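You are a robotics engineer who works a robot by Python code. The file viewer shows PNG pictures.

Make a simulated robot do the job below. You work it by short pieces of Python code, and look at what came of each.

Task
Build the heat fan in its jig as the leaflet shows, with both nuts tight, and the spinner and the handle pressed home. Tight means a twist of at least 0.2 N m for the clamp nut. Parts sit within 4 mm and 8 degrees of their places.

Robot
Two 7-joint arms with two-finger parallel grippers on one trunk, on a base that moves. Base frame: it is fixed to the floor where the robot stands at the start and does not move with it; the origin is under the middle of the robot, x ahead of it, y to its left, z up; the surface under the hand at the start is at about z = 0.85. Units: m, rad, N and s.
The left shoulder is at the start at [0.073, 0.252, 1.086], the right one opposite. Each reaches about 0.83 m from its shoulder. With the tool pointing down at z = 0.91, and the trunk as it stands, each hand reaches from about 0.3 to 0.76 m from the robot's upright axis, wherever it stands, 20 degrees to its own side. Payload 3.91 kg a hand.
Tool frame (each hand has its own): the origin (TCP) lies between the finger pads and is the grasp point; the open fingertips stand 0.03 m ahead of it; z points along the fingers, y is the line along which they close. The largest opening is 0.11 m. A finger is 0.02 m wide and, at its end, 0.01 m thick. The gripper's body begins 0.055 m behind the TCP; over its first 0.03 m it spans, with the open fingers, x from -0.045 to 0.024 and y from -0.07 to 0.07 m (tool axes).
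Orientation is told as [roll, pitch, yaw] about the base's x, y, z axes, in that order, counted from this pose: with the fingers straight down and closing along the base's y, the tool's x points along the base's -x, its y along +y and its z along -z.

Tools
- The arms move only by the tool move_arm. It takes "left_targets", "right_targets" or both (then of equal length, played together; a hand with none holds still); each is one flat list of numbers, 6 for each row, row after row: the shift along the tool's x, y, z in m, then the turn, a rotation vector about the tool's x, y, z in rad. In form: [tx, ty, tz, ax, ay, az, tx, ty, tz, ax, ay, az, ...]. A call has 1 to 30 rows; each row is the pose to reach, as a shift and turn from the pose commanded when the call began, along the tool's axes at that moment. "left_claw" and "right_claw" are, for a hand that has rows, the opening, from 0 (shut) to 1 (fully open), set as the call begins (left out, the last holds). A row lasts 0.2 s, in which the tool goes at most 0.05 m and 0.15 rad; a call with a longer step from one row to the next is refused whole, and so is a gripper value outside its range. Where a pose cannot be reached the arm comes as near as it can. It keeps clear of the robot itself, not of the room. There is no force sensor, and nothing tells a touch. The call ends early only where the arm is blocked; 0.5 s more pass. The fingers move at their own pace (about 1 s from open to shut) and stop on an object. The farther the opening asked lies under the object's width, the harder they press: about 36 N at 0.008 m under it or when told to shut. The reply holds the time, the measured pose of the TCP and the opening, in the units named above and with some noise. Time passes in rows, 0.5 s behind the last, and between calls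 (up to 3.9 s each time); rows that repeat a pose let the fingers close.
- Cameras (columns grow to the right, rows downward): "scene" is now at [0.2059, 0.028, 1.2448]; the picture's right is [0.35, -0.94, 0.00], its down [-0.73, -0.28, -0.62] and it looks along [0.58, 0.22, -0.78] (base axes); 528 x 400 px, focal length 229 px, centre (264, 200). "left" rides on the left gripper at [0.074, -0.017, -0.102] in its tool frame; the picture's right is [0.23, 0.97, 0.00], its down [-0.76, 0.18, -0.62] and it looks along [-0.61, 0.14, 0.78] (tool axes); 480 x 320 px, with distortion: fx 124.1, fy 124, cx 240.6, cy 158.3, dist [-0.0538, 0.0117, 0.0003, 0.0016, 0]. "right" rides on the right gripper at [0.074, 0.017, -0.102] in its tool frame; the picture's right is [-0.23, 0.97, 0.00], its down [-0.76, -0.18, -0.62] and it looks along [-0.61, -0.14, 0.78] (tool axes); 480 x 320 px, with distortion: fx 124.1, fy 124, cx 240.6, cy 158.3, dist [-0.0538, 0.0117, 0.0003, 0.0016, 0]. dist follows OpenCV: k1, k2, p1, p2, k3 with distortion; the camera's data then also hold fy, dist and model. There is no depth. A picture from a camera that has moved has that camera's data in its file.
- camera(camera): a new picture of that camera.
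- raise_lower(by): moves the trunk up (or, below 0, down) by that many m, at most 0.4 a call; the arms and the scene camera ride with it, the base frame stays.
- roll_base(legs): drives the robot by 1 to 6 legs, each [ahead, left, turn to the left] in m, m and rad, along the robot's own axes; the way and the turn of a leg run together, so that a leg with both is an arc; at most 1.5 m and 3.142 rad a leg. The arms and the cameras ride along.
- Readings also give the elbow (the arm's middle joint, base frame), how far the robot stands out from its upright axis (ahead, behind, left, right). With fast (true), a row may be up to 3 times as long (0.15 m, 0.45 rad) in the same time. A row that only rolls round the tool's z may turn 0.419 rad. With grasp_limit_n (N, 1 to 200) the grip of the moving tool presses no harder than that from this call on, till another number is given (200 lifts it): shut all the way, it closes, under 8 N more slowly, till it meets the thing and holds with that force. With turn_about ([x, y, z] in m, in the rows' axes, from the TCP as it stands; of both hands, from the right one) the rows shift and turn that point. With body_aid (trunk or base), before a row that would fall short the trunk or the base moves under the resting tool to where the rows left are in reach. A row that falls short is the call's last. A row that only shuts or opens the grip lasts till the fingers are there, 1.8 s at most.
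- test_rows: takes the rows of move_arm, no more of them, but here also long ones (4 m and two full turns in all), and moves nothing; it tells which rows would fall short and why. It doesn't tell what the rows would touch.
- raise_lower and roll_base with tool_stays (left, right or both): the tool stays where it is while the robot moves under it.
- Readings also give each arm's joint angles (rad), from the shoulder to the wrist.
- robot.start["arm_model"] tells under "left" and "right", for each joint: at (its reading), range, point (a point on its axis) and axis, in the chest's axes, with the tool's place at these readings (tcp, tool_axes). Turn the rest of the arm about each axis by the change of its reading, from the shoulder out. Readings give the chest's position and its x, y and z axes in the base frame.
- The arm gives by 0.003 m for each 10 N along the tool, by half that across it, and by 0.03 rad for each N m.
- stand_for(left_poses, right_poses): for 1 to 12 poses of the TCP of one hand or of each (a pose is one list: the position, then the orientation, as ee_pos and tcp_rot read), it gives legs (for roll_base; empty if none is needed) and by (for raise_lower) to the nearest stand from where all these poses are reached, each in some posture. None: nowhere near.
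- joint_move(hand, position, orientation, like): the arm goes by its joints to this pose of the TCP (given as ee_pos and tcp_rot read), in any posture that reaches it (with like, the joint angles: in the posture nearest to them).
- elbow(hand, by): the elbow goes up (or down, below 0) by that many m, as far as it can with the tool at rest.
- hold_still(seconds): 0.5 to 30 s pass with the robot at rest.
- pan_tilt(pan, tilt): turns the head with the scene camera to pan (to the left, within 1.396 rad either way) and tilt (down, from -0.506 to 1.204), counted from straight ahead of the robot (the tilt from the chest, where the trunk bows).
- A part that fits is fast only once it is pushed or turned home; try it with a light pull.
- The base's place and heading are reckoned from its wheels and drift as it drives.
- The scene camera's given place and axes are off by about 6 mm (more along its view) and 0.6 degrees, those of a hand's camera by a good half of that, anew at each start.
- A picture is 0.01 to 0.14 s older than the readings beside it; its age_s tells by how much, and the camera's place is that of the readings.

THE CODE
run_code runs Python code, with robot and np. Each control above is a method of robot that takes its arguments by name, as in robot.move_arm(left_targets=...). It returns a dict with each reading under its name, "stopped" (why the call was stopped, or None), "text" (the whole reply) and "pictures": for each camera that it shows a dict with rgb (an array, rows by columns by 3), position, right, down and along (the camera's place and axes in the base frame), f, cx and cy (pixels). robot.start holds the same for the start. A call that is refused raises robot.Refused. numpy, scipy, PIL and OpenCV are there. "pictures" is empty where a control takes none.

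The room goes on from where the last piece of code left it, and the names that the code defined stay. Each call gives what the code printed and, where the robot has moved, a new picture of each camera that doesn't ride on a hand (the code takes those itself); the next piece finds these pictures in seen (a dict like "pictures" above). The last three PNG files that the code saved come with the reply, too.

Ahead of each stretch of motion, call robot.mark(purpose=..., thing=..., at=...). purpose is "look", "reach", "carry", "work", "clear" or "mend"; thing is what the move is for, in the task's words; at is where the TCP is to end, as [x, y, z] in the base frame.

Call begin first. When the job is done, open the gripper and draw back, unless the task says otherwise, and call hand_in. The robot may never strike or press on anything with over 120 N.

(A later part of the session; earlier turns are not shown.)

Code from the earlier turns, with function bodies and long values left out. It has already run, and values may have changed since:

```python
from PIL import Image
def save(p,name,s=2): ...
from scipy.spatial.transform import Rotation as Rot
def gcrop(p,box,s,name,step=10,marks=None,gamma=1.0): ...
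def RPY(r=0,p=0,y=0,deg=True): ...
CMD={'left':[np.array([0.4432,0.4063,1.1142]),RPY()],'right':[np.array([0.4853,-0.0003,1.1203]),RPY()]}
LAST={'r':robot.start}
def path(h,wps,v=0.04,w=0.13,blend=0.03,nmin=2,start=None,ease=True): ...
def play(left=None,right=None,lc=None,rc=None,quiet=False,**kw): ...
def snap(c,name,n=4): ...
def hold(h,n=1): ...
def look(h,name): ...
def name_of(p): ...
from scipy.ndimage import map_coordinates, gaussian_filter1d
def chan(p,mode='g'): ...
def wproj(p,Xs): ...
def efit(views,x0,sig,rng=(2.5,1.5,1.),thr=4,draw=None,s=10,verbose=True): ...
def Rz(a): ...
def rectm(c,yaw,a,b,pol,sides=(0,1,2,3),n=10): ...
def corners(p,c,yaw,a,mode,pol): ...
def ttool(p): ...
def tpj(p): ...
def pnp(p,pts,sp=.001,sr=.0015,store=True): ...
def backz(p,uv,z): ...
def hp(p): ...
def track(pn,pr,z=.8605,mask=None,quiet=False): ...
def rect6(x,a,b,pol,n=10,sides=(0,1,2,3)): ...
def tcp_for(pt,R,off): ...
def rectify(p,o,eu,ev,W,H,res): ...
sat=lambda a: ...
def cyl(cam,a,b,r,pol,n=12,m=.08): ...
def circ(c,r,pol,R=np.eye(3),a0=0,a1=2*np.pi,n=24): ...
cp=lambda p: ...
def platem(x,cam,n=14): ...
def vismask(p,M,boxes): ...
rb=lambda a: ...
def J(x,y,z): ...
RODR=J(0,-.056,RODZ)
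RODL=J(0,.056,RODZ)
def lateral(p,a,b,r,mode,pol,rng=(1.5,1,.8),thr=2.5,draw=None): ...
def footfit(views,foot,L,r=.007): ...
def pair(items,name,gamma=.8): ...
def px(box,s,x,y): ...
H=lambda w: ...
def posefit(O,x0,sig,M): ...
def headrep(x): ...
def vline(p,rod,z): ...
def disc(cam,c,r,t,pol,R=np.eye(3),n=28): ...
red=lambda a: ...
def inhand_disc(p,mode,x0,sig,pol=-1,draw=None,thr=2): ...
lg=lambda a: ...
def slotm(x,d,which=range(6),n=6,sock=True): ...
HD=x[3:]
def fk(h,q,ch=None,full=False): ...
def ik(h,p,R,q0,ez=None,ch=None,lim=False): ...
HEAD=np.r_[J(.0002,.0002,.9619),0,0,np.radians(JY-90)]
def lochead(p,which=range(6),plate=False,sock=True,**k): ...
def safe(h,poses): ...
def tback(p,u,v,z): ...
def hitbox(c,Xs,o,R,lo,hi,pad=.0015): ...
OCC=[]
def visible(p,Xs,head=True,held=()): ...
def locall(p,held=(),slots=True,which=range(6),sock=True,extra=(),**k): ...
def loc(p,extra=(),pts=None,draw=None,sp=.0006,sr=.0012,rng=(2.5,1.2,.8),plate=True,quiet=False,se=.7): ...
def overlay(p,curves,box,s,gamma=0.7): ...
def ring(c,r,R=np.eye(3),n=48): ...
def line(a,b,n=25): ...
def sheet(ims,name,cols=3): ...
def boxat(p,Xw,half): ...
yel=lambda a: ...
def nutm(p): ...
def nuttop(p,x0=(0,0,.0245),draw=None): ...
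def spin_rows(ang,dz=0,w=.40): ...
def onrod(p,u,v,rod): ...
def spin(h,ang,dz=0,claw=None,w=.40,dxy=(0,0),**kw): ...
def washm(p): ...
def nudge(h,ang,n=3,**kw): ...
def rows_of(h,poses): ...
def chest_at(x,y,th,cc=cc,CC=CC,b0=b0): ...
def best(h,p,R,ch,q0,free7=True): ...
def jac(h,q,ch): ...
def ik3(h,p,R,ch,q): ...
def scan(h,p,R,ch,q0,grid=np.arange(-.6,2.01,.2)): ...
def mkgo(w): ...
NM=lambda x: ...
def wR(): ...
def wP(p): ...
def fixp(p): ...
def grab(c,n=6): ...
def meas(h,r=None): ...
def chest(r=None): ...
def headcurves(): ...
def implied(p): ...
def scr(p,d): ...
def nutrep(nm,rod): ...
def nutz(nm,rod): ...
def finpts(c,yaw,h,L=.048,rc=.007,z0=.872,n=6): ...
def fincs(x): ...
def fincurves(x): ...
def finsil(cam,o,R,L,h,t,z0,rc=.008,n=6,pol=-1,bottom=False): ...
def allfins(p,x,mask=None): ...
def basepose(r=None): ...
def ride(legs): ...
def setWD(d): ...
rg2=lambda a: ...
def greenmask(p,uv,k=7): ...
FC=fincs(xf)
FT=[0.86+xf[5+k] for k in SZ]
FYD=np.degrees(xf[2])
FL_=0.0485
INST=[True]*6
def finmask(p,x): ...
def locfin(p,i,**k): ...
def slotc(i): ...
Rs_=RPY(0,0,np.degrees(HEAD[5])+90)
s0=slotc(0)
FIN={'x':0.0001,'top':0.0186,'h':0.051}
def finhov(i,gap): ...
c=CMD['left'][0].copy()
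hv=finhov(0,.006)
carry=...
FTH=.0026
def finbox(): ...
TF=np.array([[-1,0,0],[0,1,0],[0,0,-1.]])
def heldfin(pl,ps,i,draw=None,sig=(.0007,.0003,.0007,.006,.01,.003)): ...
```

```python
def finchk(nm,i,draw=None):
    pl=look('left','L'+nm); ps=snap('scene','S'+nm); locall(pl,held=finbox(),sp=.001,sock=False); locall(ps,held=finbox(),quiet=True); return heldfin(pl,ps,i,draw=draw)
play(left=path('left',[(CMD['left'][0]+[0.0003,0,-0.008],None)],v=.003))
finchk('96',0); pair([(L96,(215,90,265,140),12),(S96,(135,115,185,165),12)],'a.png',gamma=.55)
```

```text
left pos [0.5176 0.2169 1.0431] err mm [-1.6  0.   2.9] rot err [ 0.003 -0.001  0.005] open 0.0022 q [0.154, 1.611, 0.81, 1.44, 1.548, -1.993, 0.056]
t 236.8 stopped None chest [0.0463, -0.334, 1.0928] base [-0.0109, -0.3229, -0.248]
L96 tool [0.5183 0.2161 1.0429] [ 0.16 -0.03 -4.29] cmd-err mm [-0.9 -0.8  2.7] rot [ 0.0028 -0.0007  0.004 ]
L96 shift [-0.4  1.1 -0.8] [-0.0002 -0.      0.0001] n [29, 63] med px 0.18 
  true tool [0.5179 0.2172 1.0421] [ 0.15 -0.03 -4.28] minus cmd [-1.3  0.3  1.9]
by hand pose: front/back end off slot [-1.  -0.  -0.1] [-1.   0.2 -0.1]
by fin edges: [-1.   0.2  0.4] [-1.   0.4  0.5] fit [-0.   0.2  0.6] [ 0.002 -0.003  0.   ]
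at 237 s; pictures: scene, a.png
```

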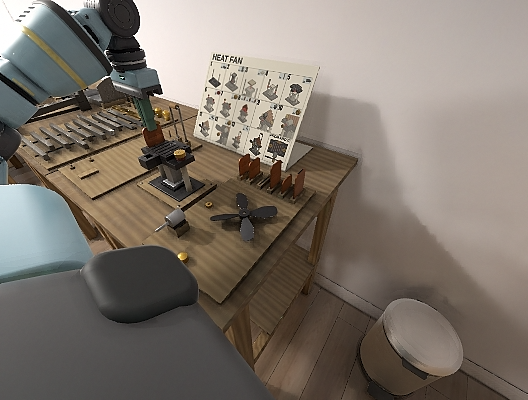

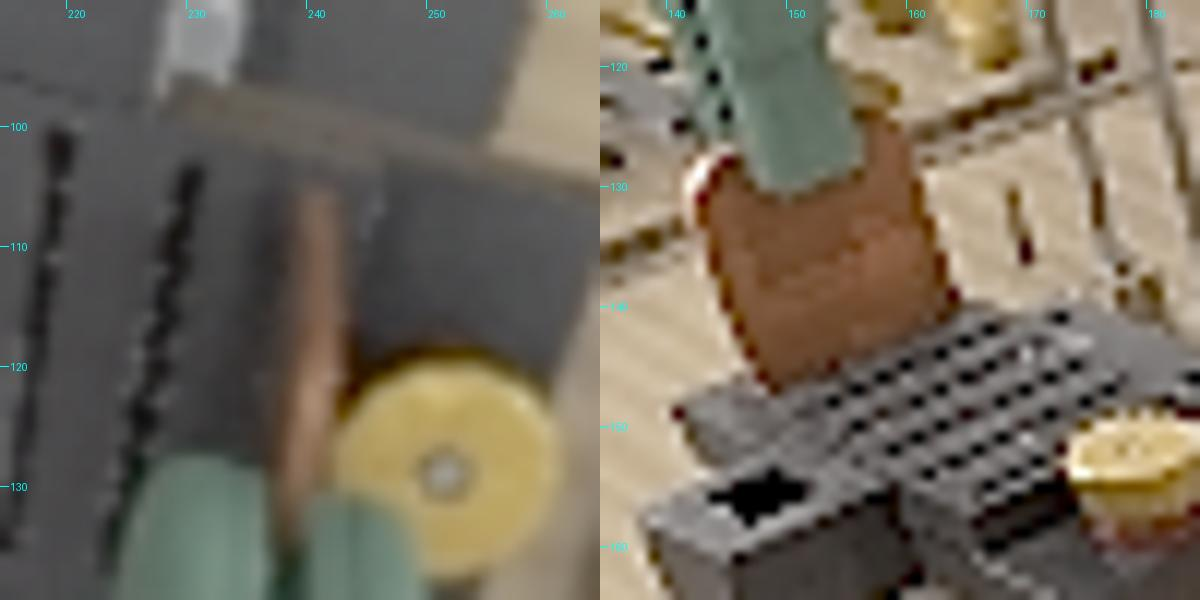

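```python
c=CMD['left'][0].copy(); ex=Rz(HEAD[5]+np.pi/2)[:,0]; ey=Rz(HEAD[5]+np.pi/2)[:,1]
play(left=[(c+[0,0,.0025],Rs_),(c+[0,0,.003]+ex*.0008,Rs_),(c+[0,0,.0025]+ex*.0013-ey*.0001,Rs_),(c+[0,0,.0012]+ex*.0013-ey*.0001,Rs_),(c+ex*.0013-ey*.0001,Rs_)])
finchk('97',0); pair([(L97,(215,90,265,140),12),(S97,(135,115,185,165),12)],'a.png',gamma=.55)
```

```text
left pos [0.5189 0.2154 1.0427] err mm [-1.6 -1.3  2.5] rot err [ 0.003 -0.003  0.005] open 0.0022 q [0.154, 1.614, 0.806, 1.436, 1.552, -1.988, 0.056]
t 237.9 stopped None chest [0.0463, -0.3339, 1.0928] base [-0.0109, -0.3229, -0.248]
L97 tool [0.5203 0.2168 1.0433] [ 0.14 -0.07 -4.4 ] cmd-err mm [-0.2  0.1  3.1] rot [ 0.0024 -0.0015  0.0021]
L97 shift [-1.2  0.1 -1.2] [-0.0003  0.0002  0.0003] n [29, 63] med px 0.25 
  true tool [0.5192 0.2169 1.0421] [ 0.12 -0.06 -4.39] minus cmd [-1.4  0.2  1.9]
by hand pose: front/back end off slot [ 0.3 -0.3 -0.1] [ 0.3 -0.1 -0. ]
by fin edges: [ 0.7 -0.1  0.4] [0.7 0.  0.5] fit [0.4 0.1 0.5] [-0.004  0.    -0.   ]
at 238 s; pictures: scene, a.png
```

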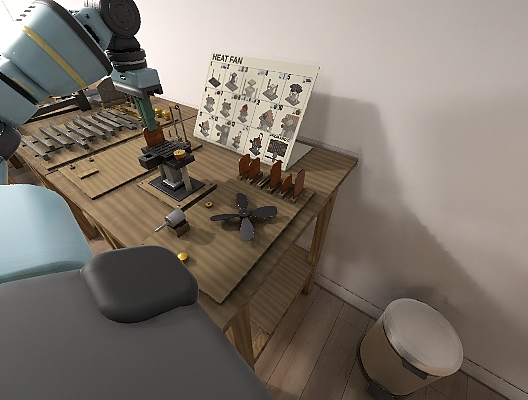

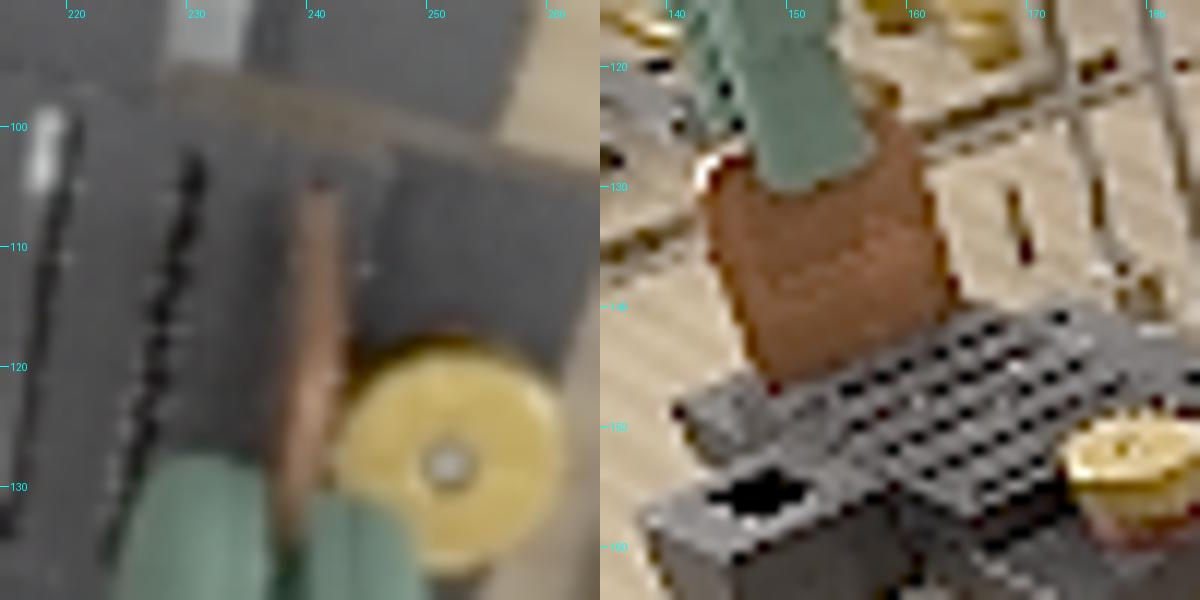

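```python
def prof(p,mode,pts,dirv,ts):
    img=chan(p,mode); out=[]
    for t in ts:
        uv=wproj(p,pts+t*dirv); out.append(map_coordinates(img,[uv[:,1],uv[:,0]],order=3,mode='nearest').mean())
    return np.array(out)
import PIL.ImageDraw as ID
def plot(series,name,W=1200,H=500,xr=None):
    im=Image.new('RGB',(W,H),(255,255,255)); d=ID.Draw(im); cols=[(255,0,0),(0,160,0),(0,0,255),(200,0,200),(0,170,170),(200,130,0),(0,0,0),(120,120,120)]
    x0,x1=xr or (min(s[0].min() for s in series),max(s[0].max() for s in series)); y0=min(s[1].min() for s in series); y1=max(s[1].max() for s in series)
    for t in range(int(np.ceil(x0)),int(x1)+1):
        X_=(t-x0)/(x1-x0)*(W-1); d.line([X_,0,X_,H],fill=(0,0,0) if t==0 else (220,220,220)); d.text((X_+2,H-12),str(t),fill=(0,0,0))
    for k,s in enumerate(series):
        d.line([((a-x0)/(x1-x0)*(W-1),H-20-(b-y0)/(y1-y0)*(H-40)) for a,b in zip(s[0],s[1])],fill=cols[k%8],width=2)
        if len(s)>2: d.text((5,5+12*k),s[2],fill=cols[k%8])
    im.save(name)
ts=np.linspace(-.006,.006,61); ser=[]
for p in (L95,L96,L97):
    o=[]
    for i in range(1,6):
        for lo,hi in ((-.022,-.005),(.0,.018)):
            pr_=prof(p,'g',line(slotc(i)+ex*lo,slotc(i)+ex*hi,30),ey,ts); w=np.clip(np.median(np.r_[pr_[:10],pr_[-10:]])-pr_,0,None); w[w<.3*w.max()]=0; o.append(round(1e3*(w@ts)/w.sum(),2))
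            if p is L97 and lo<0: ser.append((ts*1e3,pr_,'slot%d'%i))
    print(name_of(p),'slot centre offsets',o)
plot(ser,'a.png'); ser=[]
for p in (L95,L96,L97):
    a,b=ttool(p)
    for z0,z1 in ((.055,.067),(.035,.05)):
        P0=line(a+b@[FL_/2,0,z0],a+b@[FL_/2,0,z1],20)
        ser.append((ts*1e3,prof(p,'rg',P0,b[:,1],ts),name_of(p)+' z%.3f'%z0))
plot(ser,'b.png')
```

```text
L95 slot centre offsets [np.float64(-0.29), np.float64(-0.24), np.float64(0.28), np.float64(0.44), np.float64(-0.08), np.float64(-0.14), np.float64(0.12), np.float64(-0.42), np.float64(-0.31), np.float64(-0.48)]
L96 slot centre offsets [np.float64(0.07), np.float64(-0.56), np.float64(0.29), np.float64(0.7), np.float64(0.09), np.float64(0.07), np.float64(-0.07), np.float64(-0.37), np.float64(-0.48), np.float64(-0.49)]
L97 slot centre offsets [np.float64(0.04), np.float64(-0.26), np.float64(0.84), np.float64(0.53), np.float64(0.08), np.float64(0.13), np.float64(-0.17), np.float64(-0.39), np.float64(-0.35), np.float64(-0.65)]
at 238 s; pictures: a.png, b.png
```

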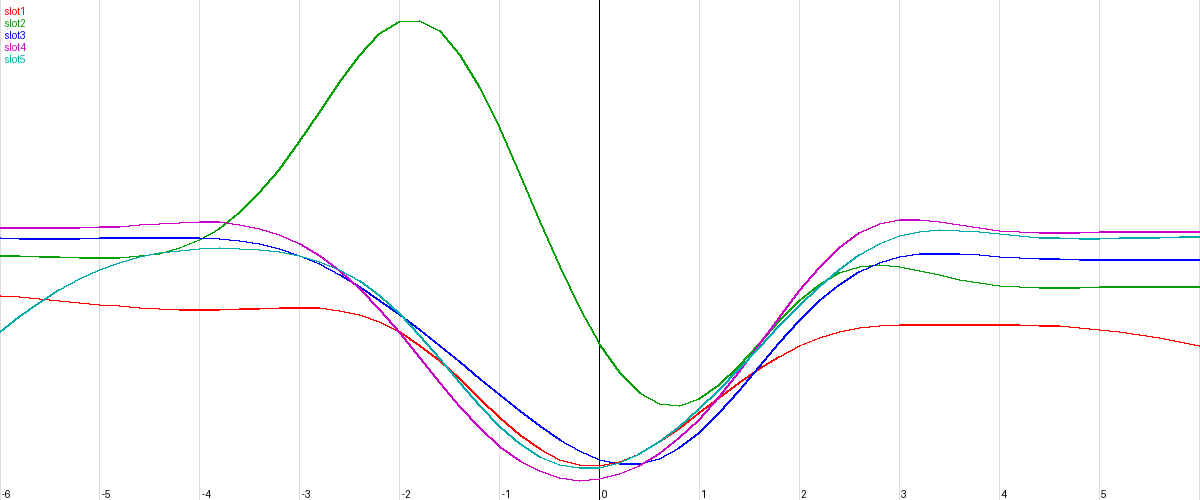

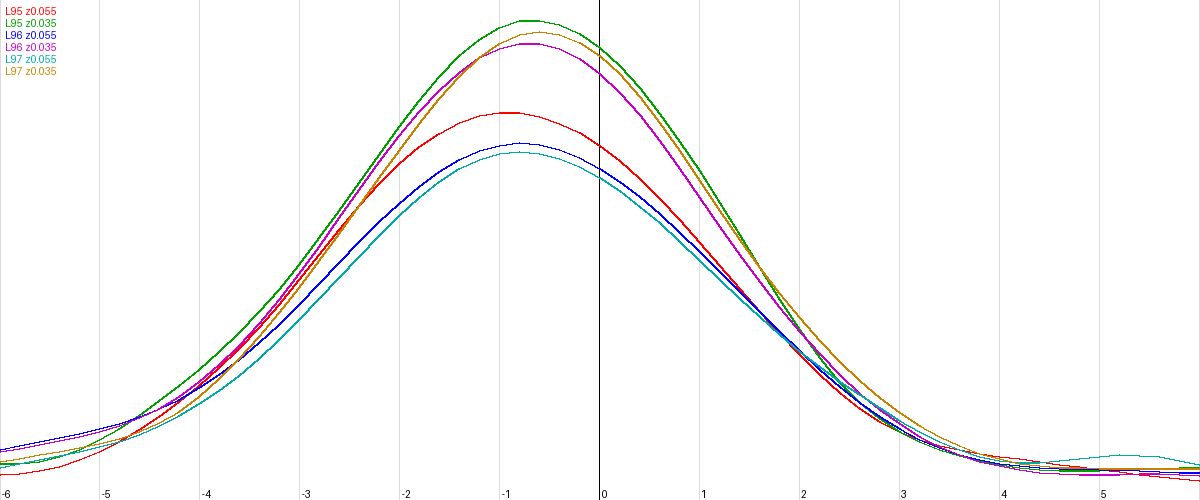

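```python
c=CMD['left'][0].copy()
play(left=[(c+[0,0,.002]-ex*.0002,Rs_),(c+[0,0,.002]+ey*.0003-ex*.0003,Rs_),(c+[0,0,.002]+ey*.0006-ex*.0003,Rs_),(c+[0,0,.0018]+ey*.0009-ex*.0003,Rs_),(c+[0,0,.001]+ey*.0009-ex*.0003,Rs_),(c+ey*.0008-ex*.0003,Rs_)])
finchk('98',0); pair([(L98,(215,90,265,140),12),(S98,(135,115,185,165),12)],'a.png',gamma=.55)
```

```text
left pos [0.5183 0.2167 1.0404] err mm [-2.  -0.8  0.2] rot err [-0.    -0.001  0.005] open 0.0022 q [0.154, 1.611, 0.805, 1.436, 1.55, -1.986, 0.052]
t 239.5 stopped None chest [0.0466, -0.3337, 1.0928] base [-0.0109, -0.3229, -0.248]
L98 tool [0.5192 0.2173 1.0415] [ 0.02 -0.02 -4.39] cmd-err mm [-1.1 -0.2  1.3] rot [ 0.0003 -0.0004  0.0022]
L98 shift [-0.3  0.6 -2. ] [-0.0002 -0.0001  0.0003] n [29, 62] med px 0.22 
  true tool [0.519  0.2179 1.0396] [ 0.01 -0.03 -4.38] minus cmd [-1.3  0.4 -0.6]
by hand pose: front/back end off slot [-0.   0.6 -2.6] [-0.   0.8 -2.6]
by fin edges: [ 0.1  0.8 -3.3] [ 0.1  0.9 -3.3] fit [ 0.1  0.1 -0.7] [-0.001  0.001 -0.   ]
at 240 s; pictures: scene, a.png
```

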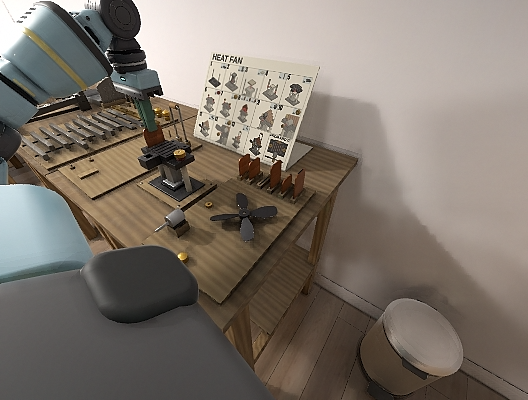

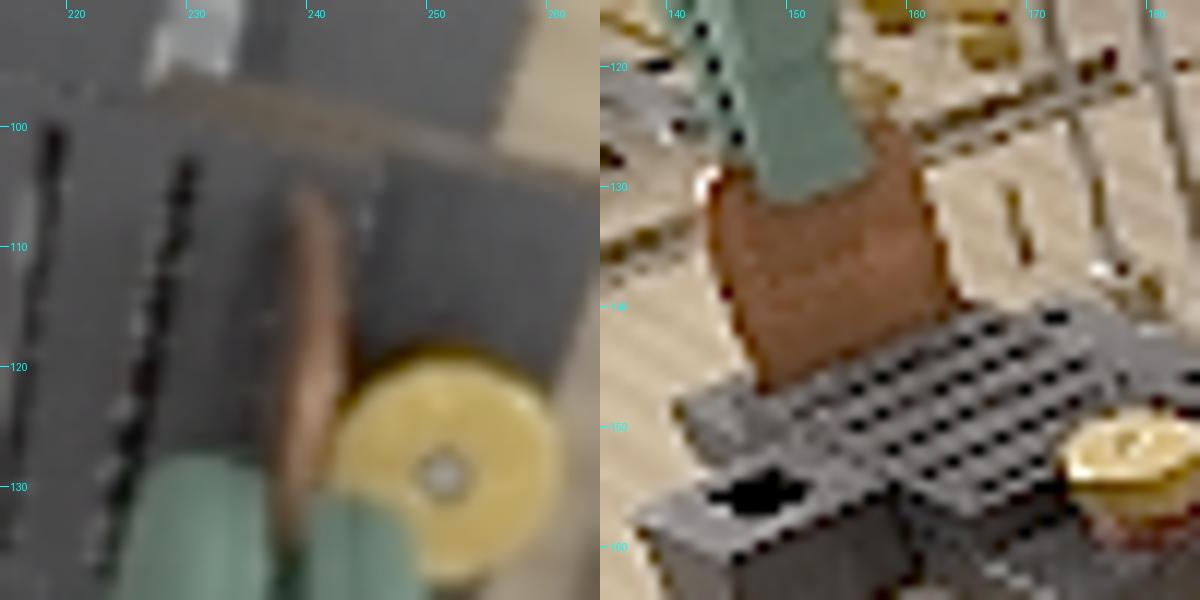

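```python
play(left=path('left',[(CMD['left'][0]+[0,0,-0.007],None)],v=.003))
finchk('99',0)
```

```text
left pos [0.5202 0.2164 1.033 ] err mm [-0.1 -1.1 -0.2] rot err [-0.    -0.001  0.005] open 0.0022 q [0.148, 1.6, 0.798, 1.443, 1.546, -1.974, 0.054]
t 240.6 stopped None chest [0.0466, -0.3337, 1.0928] base [-0.0109, -0.3229, -0.248]
L99 tool [0.5208 0.2173 1.0351] [ 0.04 -0.01 -4.34] cmd-err mm [ 0.5 -0.2  1.9] rot [ 0.0006 -0.0002  0.0032]
L99 shift [-1.   0.3 -2.3] [-0.0003  0.0003  0.0002] n [29, 61] med px 0.17 
  true tool [0.5197 0.2177 1.0328] [ 0.02  0.01 -4.33] minus cmd [-0.6  0.2 -0.4]
by hand pose: front/back end off slot [ 0.7  0.4 -9.4] [ 0.7  0.6 -9.4]
by fin edges: [ 0.1  0.5 -9.4] [ 0.1  0.6 -9.5] fit [-0.7  0.1 -0. ] [ 0.001  0.001 -0.001]
at 241 s; pictures: scene
```

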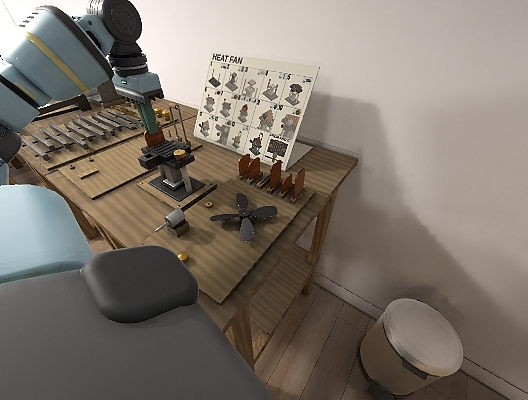

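```python
play(left=path('left',[(CMD['left'][0]+[0,0,-0.0035],None)],v=.003))
finchk('100',0)
```

```text
left pos [0.5184 0.2168 1.0313] err mm [-1.9 -0.7  1.6] rot err [ 0.002 -0.003  0.005] open 0.0022 q [0.148, 1.595, 0.796, 1.447, 1.543, -1.97, 0.054]
t 241.3 stopped None chest [0.0463, -0.3341, 1.0928] base [-0.0108, -0.3229, -0.248]
L100 tool [0.5191 0.2166 1.0326] [-0.03 -0.12 -4.35] cmd-err mm [-1.2 -0.9  2.9] rot [-0.0007 -0.0021  0.003 ]
L100 shift [ 0.3  1.2 -1.5] [-0.0001 -0.0002  0.0003] n [29, 60] med px 0.17 
  true tool [0.5194 0.2178 1.0311] [-0.04 -0.14 -4.33] minus cmd [-0.9  0.3  1.4]
by hand pose: front/back end off slot [  0.5   0.5 -11.2] [  0.5   0.6 -11.1]
by fin edges: [  0.8   0.6 -11.4] [  0.8   0.7 -11.1] fit [ 0.3  0.1 -0.1] [-0.003 -0.003 -0.   ]
at 241 s; pictures: scene
```

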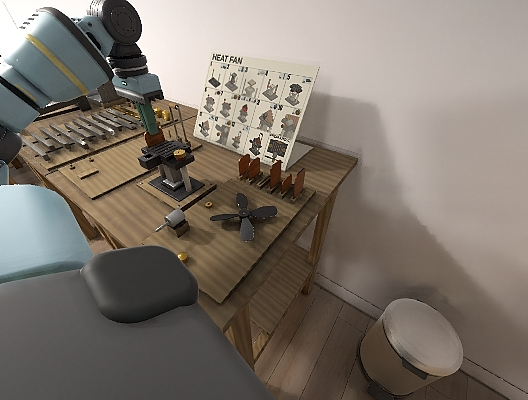

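```python
FHT=[.066,.066,.051,.081,.051,.081]
def addocc(i,h): OCC.append((slotc(i)-[0,0,.011],Rz(HEAD[5]+np.pi/2),[-.025,-.002,0],[.025,.002,h]))
def tofin(i,op=0.012,via=None,clear=.022):
    c=CMD['left'][0].copy(); g=np.r_[FC[i][:2],FT[i]+0.0185]+[-0.0005,0.0003,0.0008]
    robot.mark(purpose='clear',thing='fin',at=list(c+[0,0,clear]))
    up=path('left',[(c+[0,0,clear],None)],v=.012,ease=False,nmin=2)
    zt=max([c[2]+clear+.004]+[o[2]+hi[2]+.042 for o,_,_,hi in OCC[2:]])
    go=path('left',[(np.r_[c[:2]+[.008,-.003],zt],None),((0.585,c[1]-.07,zt),None),(np.r_[g[:2]+[-.004,.008],1.005],RPY(0,0,FYD-.2)),(g+[0,0,.03],None),(g,None)],v=.035,blend=.025,start=up[-1])
    tail=[w for w in go if w[0][2]<g[2]+.035]; 
    safe('left',up+go)
    play(left=hold('left'),lc=op,quiet=True); play(left=up,quiet=True)
    robot.mark(purpose='reach',thing='fin',at=[float(v) for v in g]); play(left=go,lc=0.018)
addocc(0,.051)
tofin(0)
look('left','L101'); snap('scene','S101'); d=locfin(L101,0); save(L101,'a.png',2); gcrop(S101,(130,110,200,180),10,'b.png',gamma=.7)
```

```text
left pos [0.6502 0.0406 0.9464] err mm [-1.   0.6  1.2] rot err [-0.002 -0.001  0.004] open 0.0183 q [-0.431, 2.131, 0.792, 1.304, 1.936, -1.414, 0.325]
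t 245.7 stopped None chest [0.0467, -0.3338, 1.0923] base [-0.0109, -0.3229, -0.248]
L101 tool [0.6523 0.04   0.9468] [-0.19 -0.11 -3.72] cmd-err mm [1.1 0.  1.6] rot [-0.0034 -0.0017  0.0041]
L101 shift [-2.1  0.8 -1.5] [0.0005 0.0004 0.0001] n [37, 59] med px 0.20 
  true tool [0.6502 0.0409 0.9453] [-0.16 -0.09 -3.72] minus cmd [-1.1  0.9  0.1]
fin top in tool mm [-1.6 -1.1 19.4] yaw diff -0.04
at 246 s; pictures: scene, a.png, b.png
```

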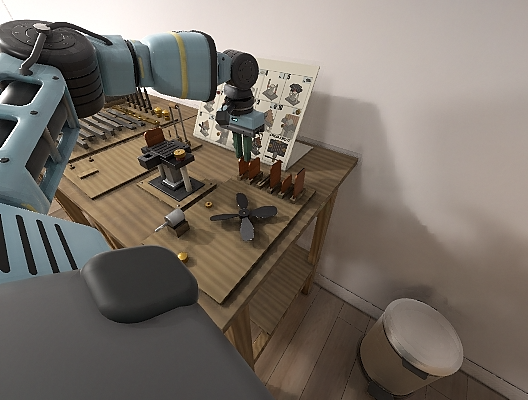

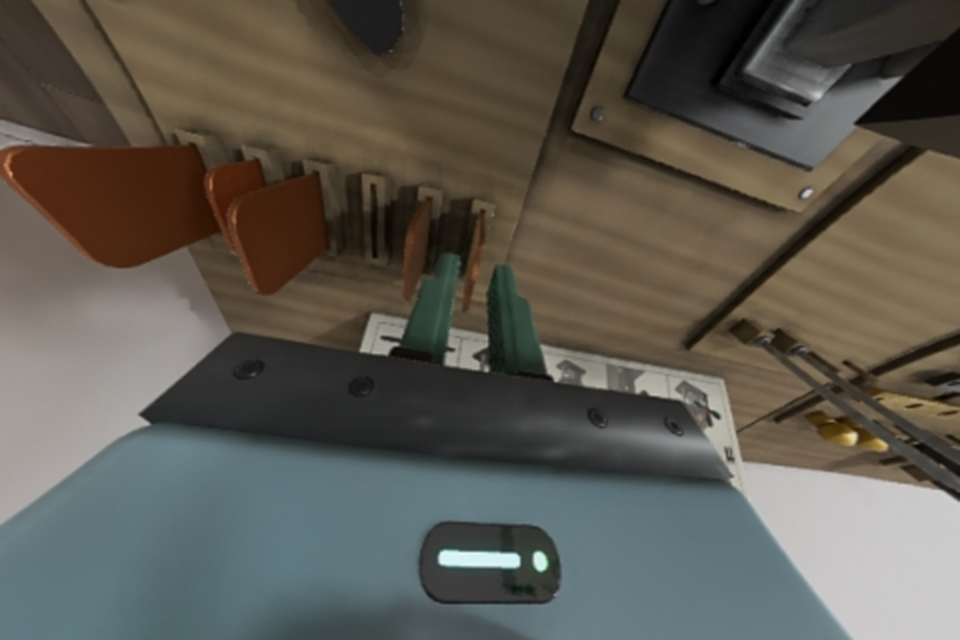

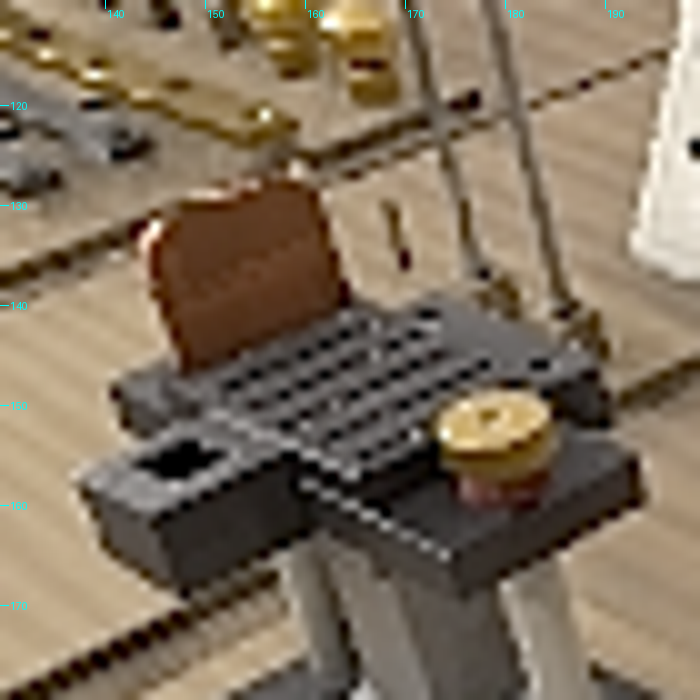

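```python
AIM=np.array([0.00035,0.0006,0])
def takefin(i,j,nm):
    play(left=hold('left'),lc=0); p=look('left','L'+nm); d=locfin(p,i); FIN.update(x=d[0],top=d[2],h=FHT[i]); INST[i]=False
    c=CMD['left'][0].copy(); s=slotc(j); hv=finhov(j,.0045)+ex*AIM[0]+ey*(AIM[1]+.00035)+ERR*[-1,-1,0]
    robot.mark(purpose='carry',thing='fin',at=[float(s[0]),float(s[1]),float(hv[2]-.0155)])
    up=path('left',[(c+[0,0,0.018],None)],v=.01,ease=False)
    ztop=max([FT[k] for k in range(6) if INST[k] and k<i]+[.90]); hb=FIN['top']+FIN['h']
    zc=max(ztop+.012+hb,c[2]+.04)
    wp=[(np.r_[c[:2],zc],None),(np.r_[0.595,(c[1]+hv[1])/2-.01,max(zc,.998+hb)],None),(hv+[0.003,-0.003,0.018],Rs_),(hv,Rs_)]
    carry=path('left',wp,v=.035,blend=.02,start=up[-1]); safe('left',up+carry)
    r=play(left=up,quiet=True); assert r['left_opening']>.0015,'fin lost'
    play(left=carry)
ERR=np.array([-0.001,0.0003,-0.0007])
takefin(0,1,'102')
finchk('103',1,draw='a.png'); pair([(L103,(205,85,265,145),10),(S103,(130,105,190,165),10)],'b.png',gamma=.55)
```

```text
left pos [0.6501 0.0408 0.9465] err mm [-1.1  0.8  1.3] rot err [-0.002 -0.001  0.004] open 0.0023 q [-0.431, 2.131, 0.792, 1.304, 1.934, -1.414, 0.325]
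t 247.1 stopped None chest [0.0467, -0.3338, 1.0923] base [-0.0109, -0.3229, -0.248]
L102 tool [0.6523 0.0402 0.9468] [-0.13 -0.13 -3.72] cmd-err mm [1.  0.2 1.6] rot [-0.0024 -0.0022  0.0042]
L102 shift [-2.1  0.9 -1.5] [0.0003 0.0004 0.0003] n [37, 50] med px 0.17 
  true tool [0.6501 0.0412 0.9453] [-0.12 -0.11 -3.7 ] minus cmd [-1.1  1.2  0.1]
fin top in tool mm [-1.7 -1.4 19.4] yaw diff -0.06
left pos [0.5162 0.2019 1.0603] err mm [-1.3 -1.8 -2.2] rot err [-0.001 -0.006  0.007] open 0.0023 q [0.314, 1.651, 0.668, 1.456, 1.604, -2.009, 0.101]
t 250.7 stopped None chest [0.0474, -0.334, 1.0909] base [-0.0108, -0.3229, -0.248]
L103 tool [0.5164 0.2027 1.0631] [-0.17 -0.27 -4.21] cmd-err mm [-1.  -1.   0.6] rot [-0.0034 -0.0045  0.0055]
L103 shift [-0.6  1.1 -1.9] [0.0001 0.0004 0.0003] n [30, 49] med px 0.19 
  true tool [0.5158 0.2039 1.0612] [-0.17 -0.25 -4.19] minus cmd [-1.7  0.2 -1.3]
by hand pose: front/back end off slot [0.  0.  3.1] [0.  0.3 3.3]
by fin edges: [0.9 0.3 2.4] [0.9 0.5 2.7] fit [ 0.9  0.2 -0.7] [-0.004 -0.002 -0.002]
at 251 s; pictures: scene, a.png, b.png
```

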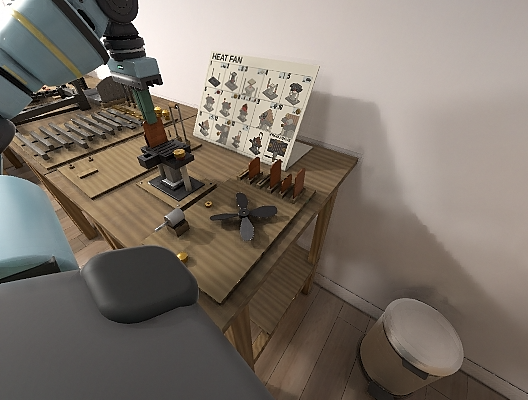

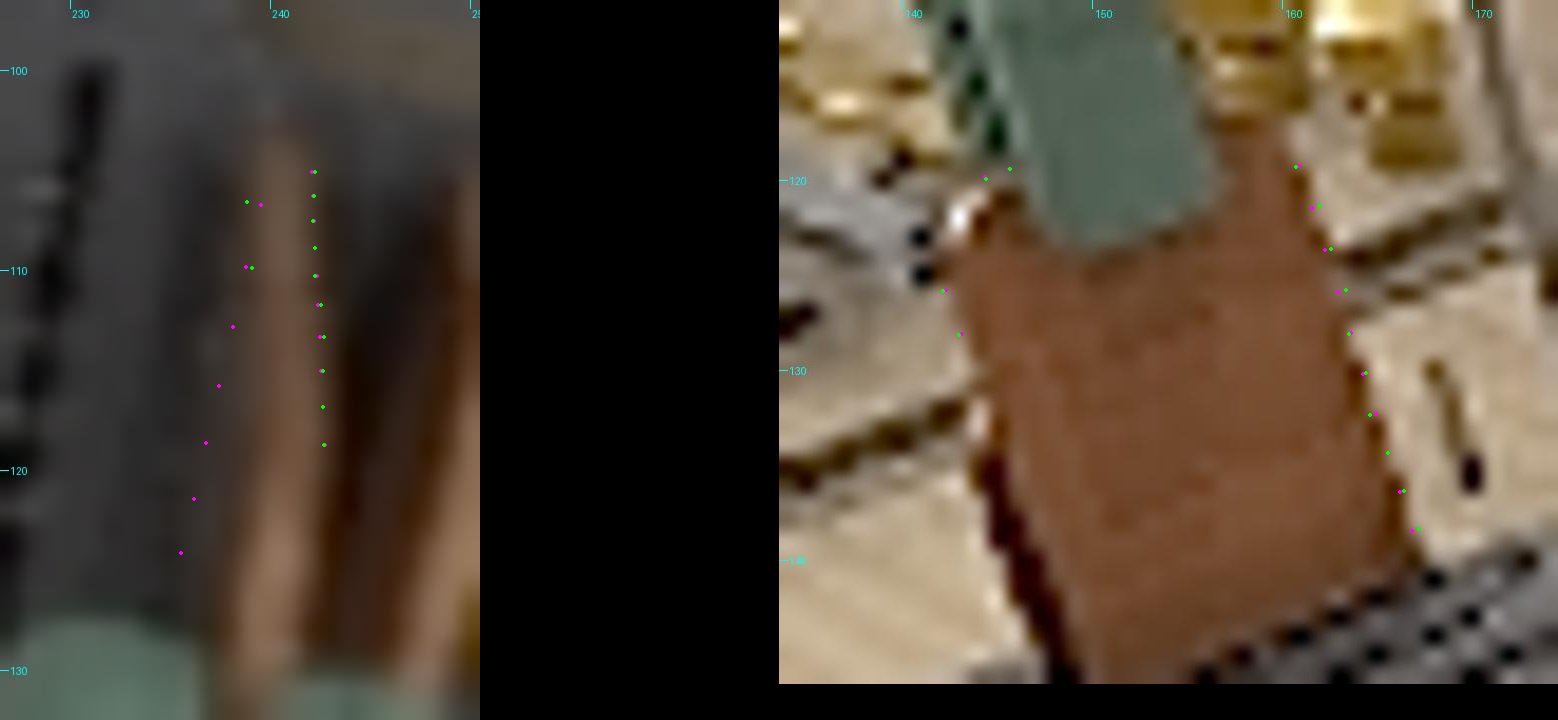

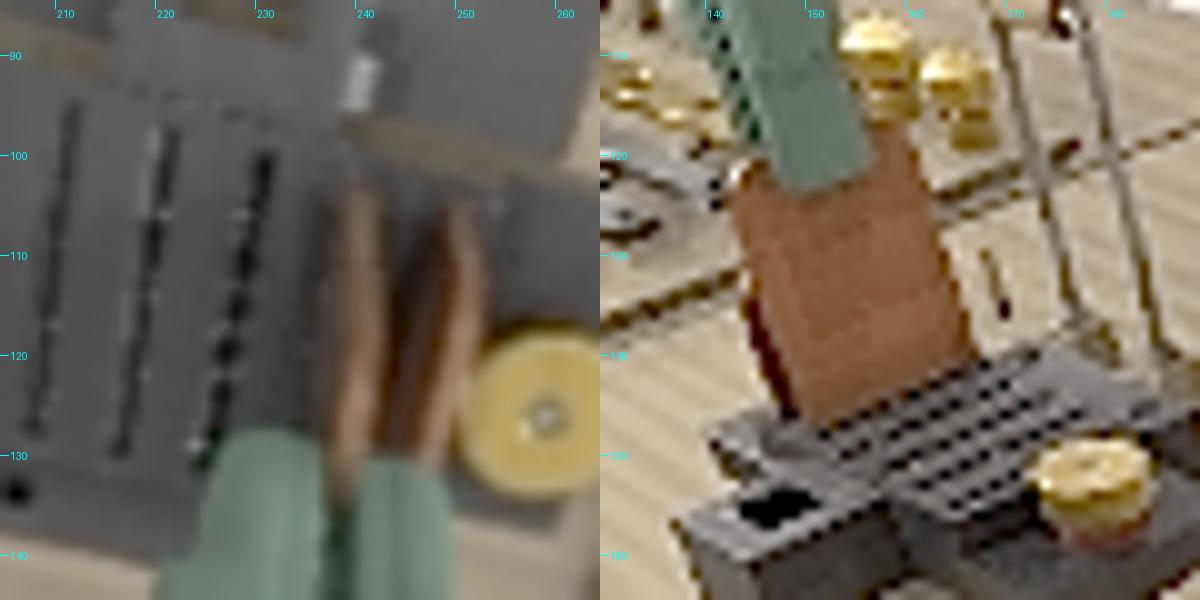

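```python
Rs2=RPY(0,0,np.degrees(HEAD[5])+90-.15)
c=CMD['left'][0].copy(); d=ey*.0004
play(left=path('left',[(c+d+[0,0,-.002],Rs2),(c+d+[0,0,-.0055],Rs2)],v=.002))
finchk('104',1)
```

```text
left pos [0.5159 0.2033 1.0589] err mm [-1.6 -0.8  1.9] rot err [-0.002 -0.012  0.009] open 0.0023 q [0.314, 1.644, 0.668, 1.457, 1.597, -2.004, 0.098]
t 251.9 stopped None chest [0.047, -0.3343, 1.0909] base [-0.0109, -0.3229, -0.248]
L104 tool [0.5168 0.2032 1.0594] [-0.17 -0.49 -4.24] cmd-err mm [-0.7 -0.9  2.4] rot [-0.0037 -0.0082  0.0075]
L104 shift [-0.6  1.3 -0.6] [0.0003 0.0002 0.0002] n [30, 51] med px 0.17 
  true tool [0.5162 0.2045 1.0588] [-0.16 -0.48 -4.23] minus cmd [-1.3  0.4  1.8]
by hand pose: front/back end off slot [0.8 0.8 0.6] [0.8 1.  1. ]
by fin edges: [ 1.4  0.8 -0.1] [1.4 1.  0.6] fit [ 0.6  0.1 -0.6] [-0.007 -0.006 -0.001]
at 252 s; pictures: scene
```

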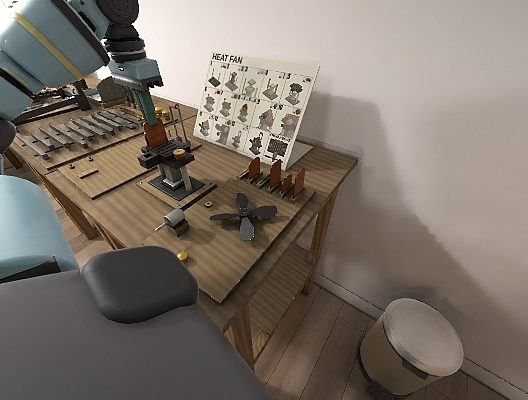

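```python
c=CMD['left'][0].copy()
play(left=[(c+[0,0,.002],Rs2),(c+[0,0,.0025]-ex*.0004-ey*.0002,Rs2),(c+[0,0,.0022]-ex*.0008-ey*.0004,Rs2),(c+[0,0,.0015]-ex*.0008-ey*.0005,Rs2),(c+[0,0,.0007]-ex*.0007-ey*.0005,Rs2),(c-ex*.0007-ey*.0004,Rs2)])
finchk('105',1)
```

```text
left pos [0.5151 0.2022 1.0592] err mm [-1.7 -1.6  2.2] rot err [-0.004 -0.007  0.009] open 0.0023 q [0.314, 1.644, 0.667, 1.457, 1.599, -2.005, 0.098]
t 253.3 stopped None chest [0.0456, -0.3335, 1.0908] base [-0.0109, -0.3229, -0.248]
L105 tool [0.516 0.203 1.059] [-0.23 -0.28 -4.27] cmd-err mm [-0.7 -0.8  2. ] rot [-0.0044 -0.0046  0.007 ]
L105 shift [-0.6  1.4 -0.3] [0.0005 0.0001 0.0003] n [30, 50] med px 0.16 
  true tool [0.5154 0.2045 1.0587] [-0.2  -0.27 -4.25] minus cmd [-1.3  0.7  1.7]
by hand pose: front/back end off slot [-0.3  0.6  0.6] [-0.3  0.8  0.8]
by fin edges: [ 0.6  0.8 -1.8] [ 0.6  0.9 -1.4] fit [ 0.9  0.2 -2.3] [-0.006 -0.004 -0.002]
at 253 s; pictures: scene
```

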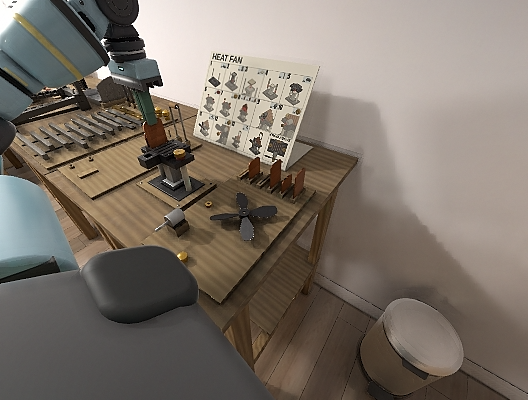

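```python
ts=np.linspace(-.006,.006,61)
def cen(pr_,frac=.5,neg=False):
    base=np.median(np.r_[pr_[:8],pr_[-8:]]); w=np.clip((base-pr_) if neg else (pr_-base),0,None); w=np.clip(w-frac*w.max(),0,None); return round(float(1e3*(w@ts)/w.sum()),2)
def finprof(p,js,slots,name=None):
    ser=[]
    print(name_of(p),'slots',[(i,cen(prof(p,'g',line(slotc(i)-ex*.022,slotc(i)+ex*.0,40),ey,ts),.4,True),cen(prof(p,'g',line(slotc(i),slotc(i)+ex*.02,40),ey,ts),.4,True)) for i in slots])
    for j in js:
        o=[]
        for z0,z1 in ((.003,.012),(.012,.025)):
            pr_=prof(p,'rg',line(slotc(j)-ex*FL_/2+[0,0,z0],slotc(j)-ex*FL_/2+[0,0,z1],20),ey,ts); o.append(cen(pr_)); ser.append((ts*1e3,pr_,'%d z%.3f'%(j,z0)))
        print('   fin at',j,o)
    if name: plot(ser,name)
for p in (L96,L97,L98,L99,L100): finprof(p,[0],[1,2,3,4])
for p in (L103,L104,L105): finprof(p,[0,1],[2,3,4,5],'a.png')
gcrop(L105,(215,90,265,140),20,'b.png',gamma=.55)
```

```text
L96 slots [(1, 0.06, -0.64), (2, 0.33, 0.59), (3, 0.16, 0.12), (4, -0.06, -0.34)]
   fin at 0 [-0.25, -0.25]
L97 slots [(1, -0.08, -0.41), (2, 0.74, 0.45), (3, 0.18, 0.17), (4, -0.18, -0.37)]
   fin at 0 [-0.76, -0.7]
L98 slots [(1, 0.28, -0.16), (2, 0.67, 0.53), (3, -0.02, -0.24), (4, -0.09, -0.4)]
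   fin at 0 [0.04, 0.16]
L99 slots [(1, 0.35, -0.28), (2, 0.54, 0.57), (3, -0.15, -0.42), (4, -0.17, -0.3)]
   fin at 0 [-0.3, -0.2]
L100 slots [(1, 0.29, -0.28), (2, 0.72, 0.56), (3, -0.08, -0.32), (4, -0.12, -0.38)]
   fin at 0 [-0.08, 0.02]
L103 slots [(2, -0.07, -0.13), (3, 0.21, 0.06), (4, 0.54, -0.04), (5, -0.42, -0.71)]
   fin at 0 [-0.66, -0.91]
   fin at 1 [-0.38, -0.6]
L104 slots [(2, 0.12, 0.04), (3, 0.49, 0.34), (4, 0.22, -0.03), (5, -0.47, -0.73)]
   fin at 0 [-0.69, -0.85]
   fin at 1 [0.19, 0.08]
L105 slots [(2, 0.14, -0.25), (3, 0.39, 0.32), (4, 0.26, 0.04), (5, -0.36, -0.63)]
   fin at 0 [-0.58, -0.82]
   fin at 1 [0.04, 0.16]
at 253 s; pictures: a.png, b.png
```

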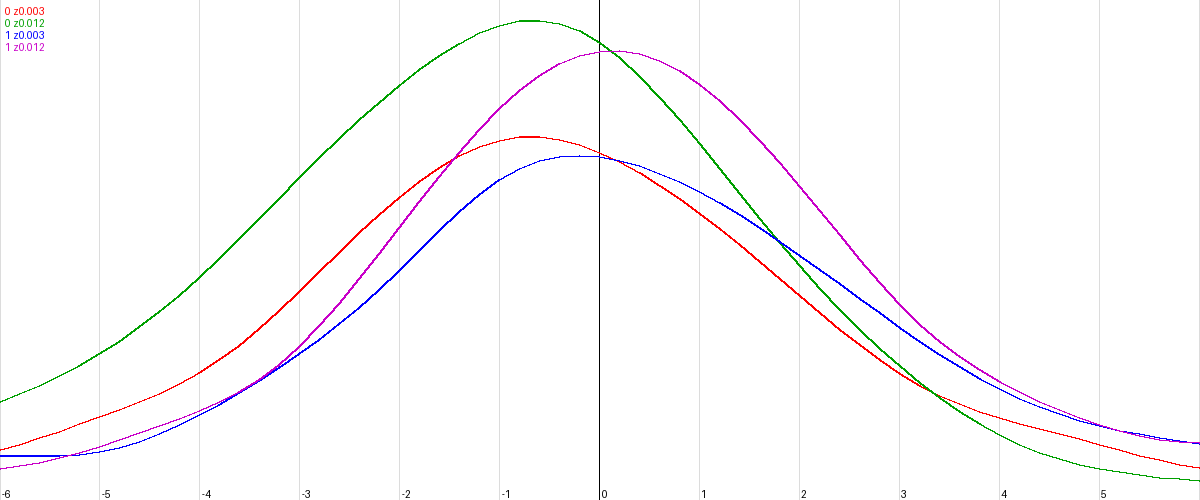

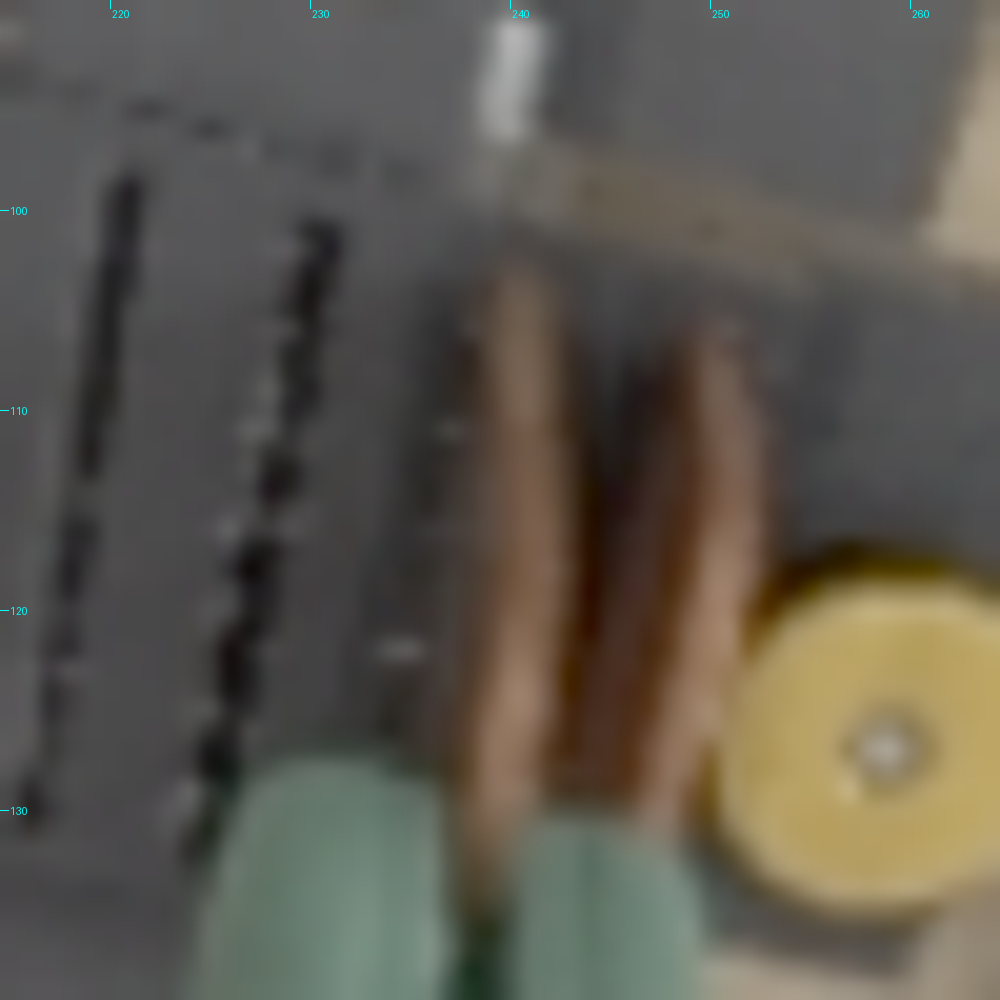

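```python
c=CMD['left'][0].copy(); Rs2=RPY(0,0,np.degrees(HEAD[5])+90-.35)
def P3(dx,dy,dz): return (c+ex*dx*1e-3+ey*dy*1e-3+[0,0,dz*1e-3],Rs2)
play(left=[P3(.1,0,1.7),P3(.2,-.3,1.8),P3(.3,-.6,1.7),P3(.3,-.9,1.5),P3(.3,-1.0,1.0),P3(.3,-.7,0.3),P3(.3,-.5,-.3)])
finchk('106',1); finprof(L106,[0,1],[2,3,4,5])
```

```text
left pos [0.5158 0.2025 1.0566] err mm [-1.2 -0.7 -0.1] rot err [-0.001 -0.006  0.003] open 0.0023 q [0.312, 1.642, 0.663, 1.463, 1.599, -2.002, 0.094]
t 254.9 stopped None chest [0.0461, -0.3332, 1.0908] base [-0.0109, -0.3229, -0.248]
L106 tool [0.5165 0.2031 1.0561] [ 0.02 -0.32 -4.73] cmd-err mm [-0.5 -0.1 -0.6] rot [-0.0001 -0.0055  0.0025]
L106 shift [-0.3  0.5  0. ] [-0.0001  0.      0.0002] n [30, 49] med px 0.18 
  true tool [0.5162 0.2036 1.0561] [ 0.01 -0.31 -4.72] minus cmd [-0.8  0.4 -0.6]
by hand pose: front/back end off slot [ 0.6  0.3 -2. ] [ 0.6  0.1 -1.7]
by fin edges: [ 1.7  0.8 -2.6] [ 1.7  0.5 -2.6] fit [ 1.1  0.5 -0.7] [-0.005  0.006 -0.002]
L106 slots [(2, -0.02, -0.09), (3, 0.29, 0.19), (4, 0.07, 0.03), (5, -0.32, -0.55)]
   fin at 0 [-0.65, -1.08]
   fin at 1 [-0.37, -0.41]
at 255 s; pictures: scene
```

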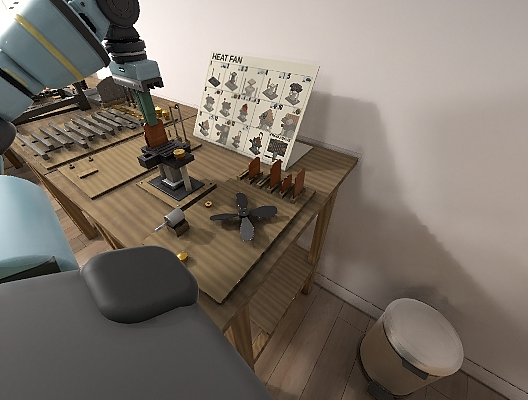

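```python
play(left=path('left',[(CMD['left'][0]+[0,0,-0.0098],None)],v=.003))
o,o0=finchk('107',1)
if o0[2]<-0.0095:
    addocc(1,.066); tofin(3)
    look('left','L108'); snap('scene','S108'); d=locfin(L108,3); gcrop(S108,(130,110,200,180),10,'b.png',gamma=.7); print(LAST['r']['left_elbow'])
```

```text
left pos [0.5164 0.202  1.0482] err mm [-0.6 -1.2  1.3] rot err [ 0.002 -0.004  0.003] open 0.0023 q [0.311, 1.627, 0.656, 1.478, 1.587, -1.993, 0.098]
t 256.2 stopped None chest [0.0458, -0.3333, 1.0908] base [-0.0109, -0.3228, -0.248]
L107 tool [0.5156 0.2028 1.0496] [ 0.08 -0.09 -4.75] cmd-err mm [-1.4 -0.4  2.7] rot [ 0.0012 -0.0017  0.0021]
L107 shift [ 0.5  0.4 -1.6] [-0.0001 -0.0001  0.0001] n [30, 49] med px 0.21 
  true tool [0.5162 0.2033 1.048 ] [ 0.07 -0.1  -4.74] minus cmd [-0.8  0.   1.1]
by hand pose: front/back end off slot [  0.3   0.  -10. ] [  0.3  -0.2 -10. ]
by fin edges: [  0.6   0.9 -10.2] [  0.6   0.7 -10.6] fit [ 0.3  0.8 -0.4] [ 0.001  0.011 -0.001]
left pos [ 0.645  -0.065   0.9616] err mm [ 0.6 -0.4  1.3] rot err [-0.002  0.     0.005] open 0.0187 q [-0.372, 2.321, 0.723, 1.415, 2.059, -1.337, 0.531]
t 260.5 stopped None chest [0.0461, -0.3334, 1.0908] base [-0.0109, -0.3229, -0.248]
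L108 tool [ 0.6454 -0.0641  0.9621] [-0.09  0.01 -3.64] cmd-err mm [1.  0.5 1.7] rot [-0.0015  0.0003  0.0056]
L108 shift [-1.4  0.7 -1.4] [0.0007 0.0006 0.0004] n [43, 65] med px 0.23 
  true tool [ 0.644  -0.0633  0.9606] [-0.05  0.05 -3.61] minus cmd [-0.4  1.2  0.3]
fin top in tool mm [-1.  -1.5 19.6] yaw diff -0.14
[0.3786, 0.0788, 1.2061]
at 261 s; pictures: scene, b.png
```

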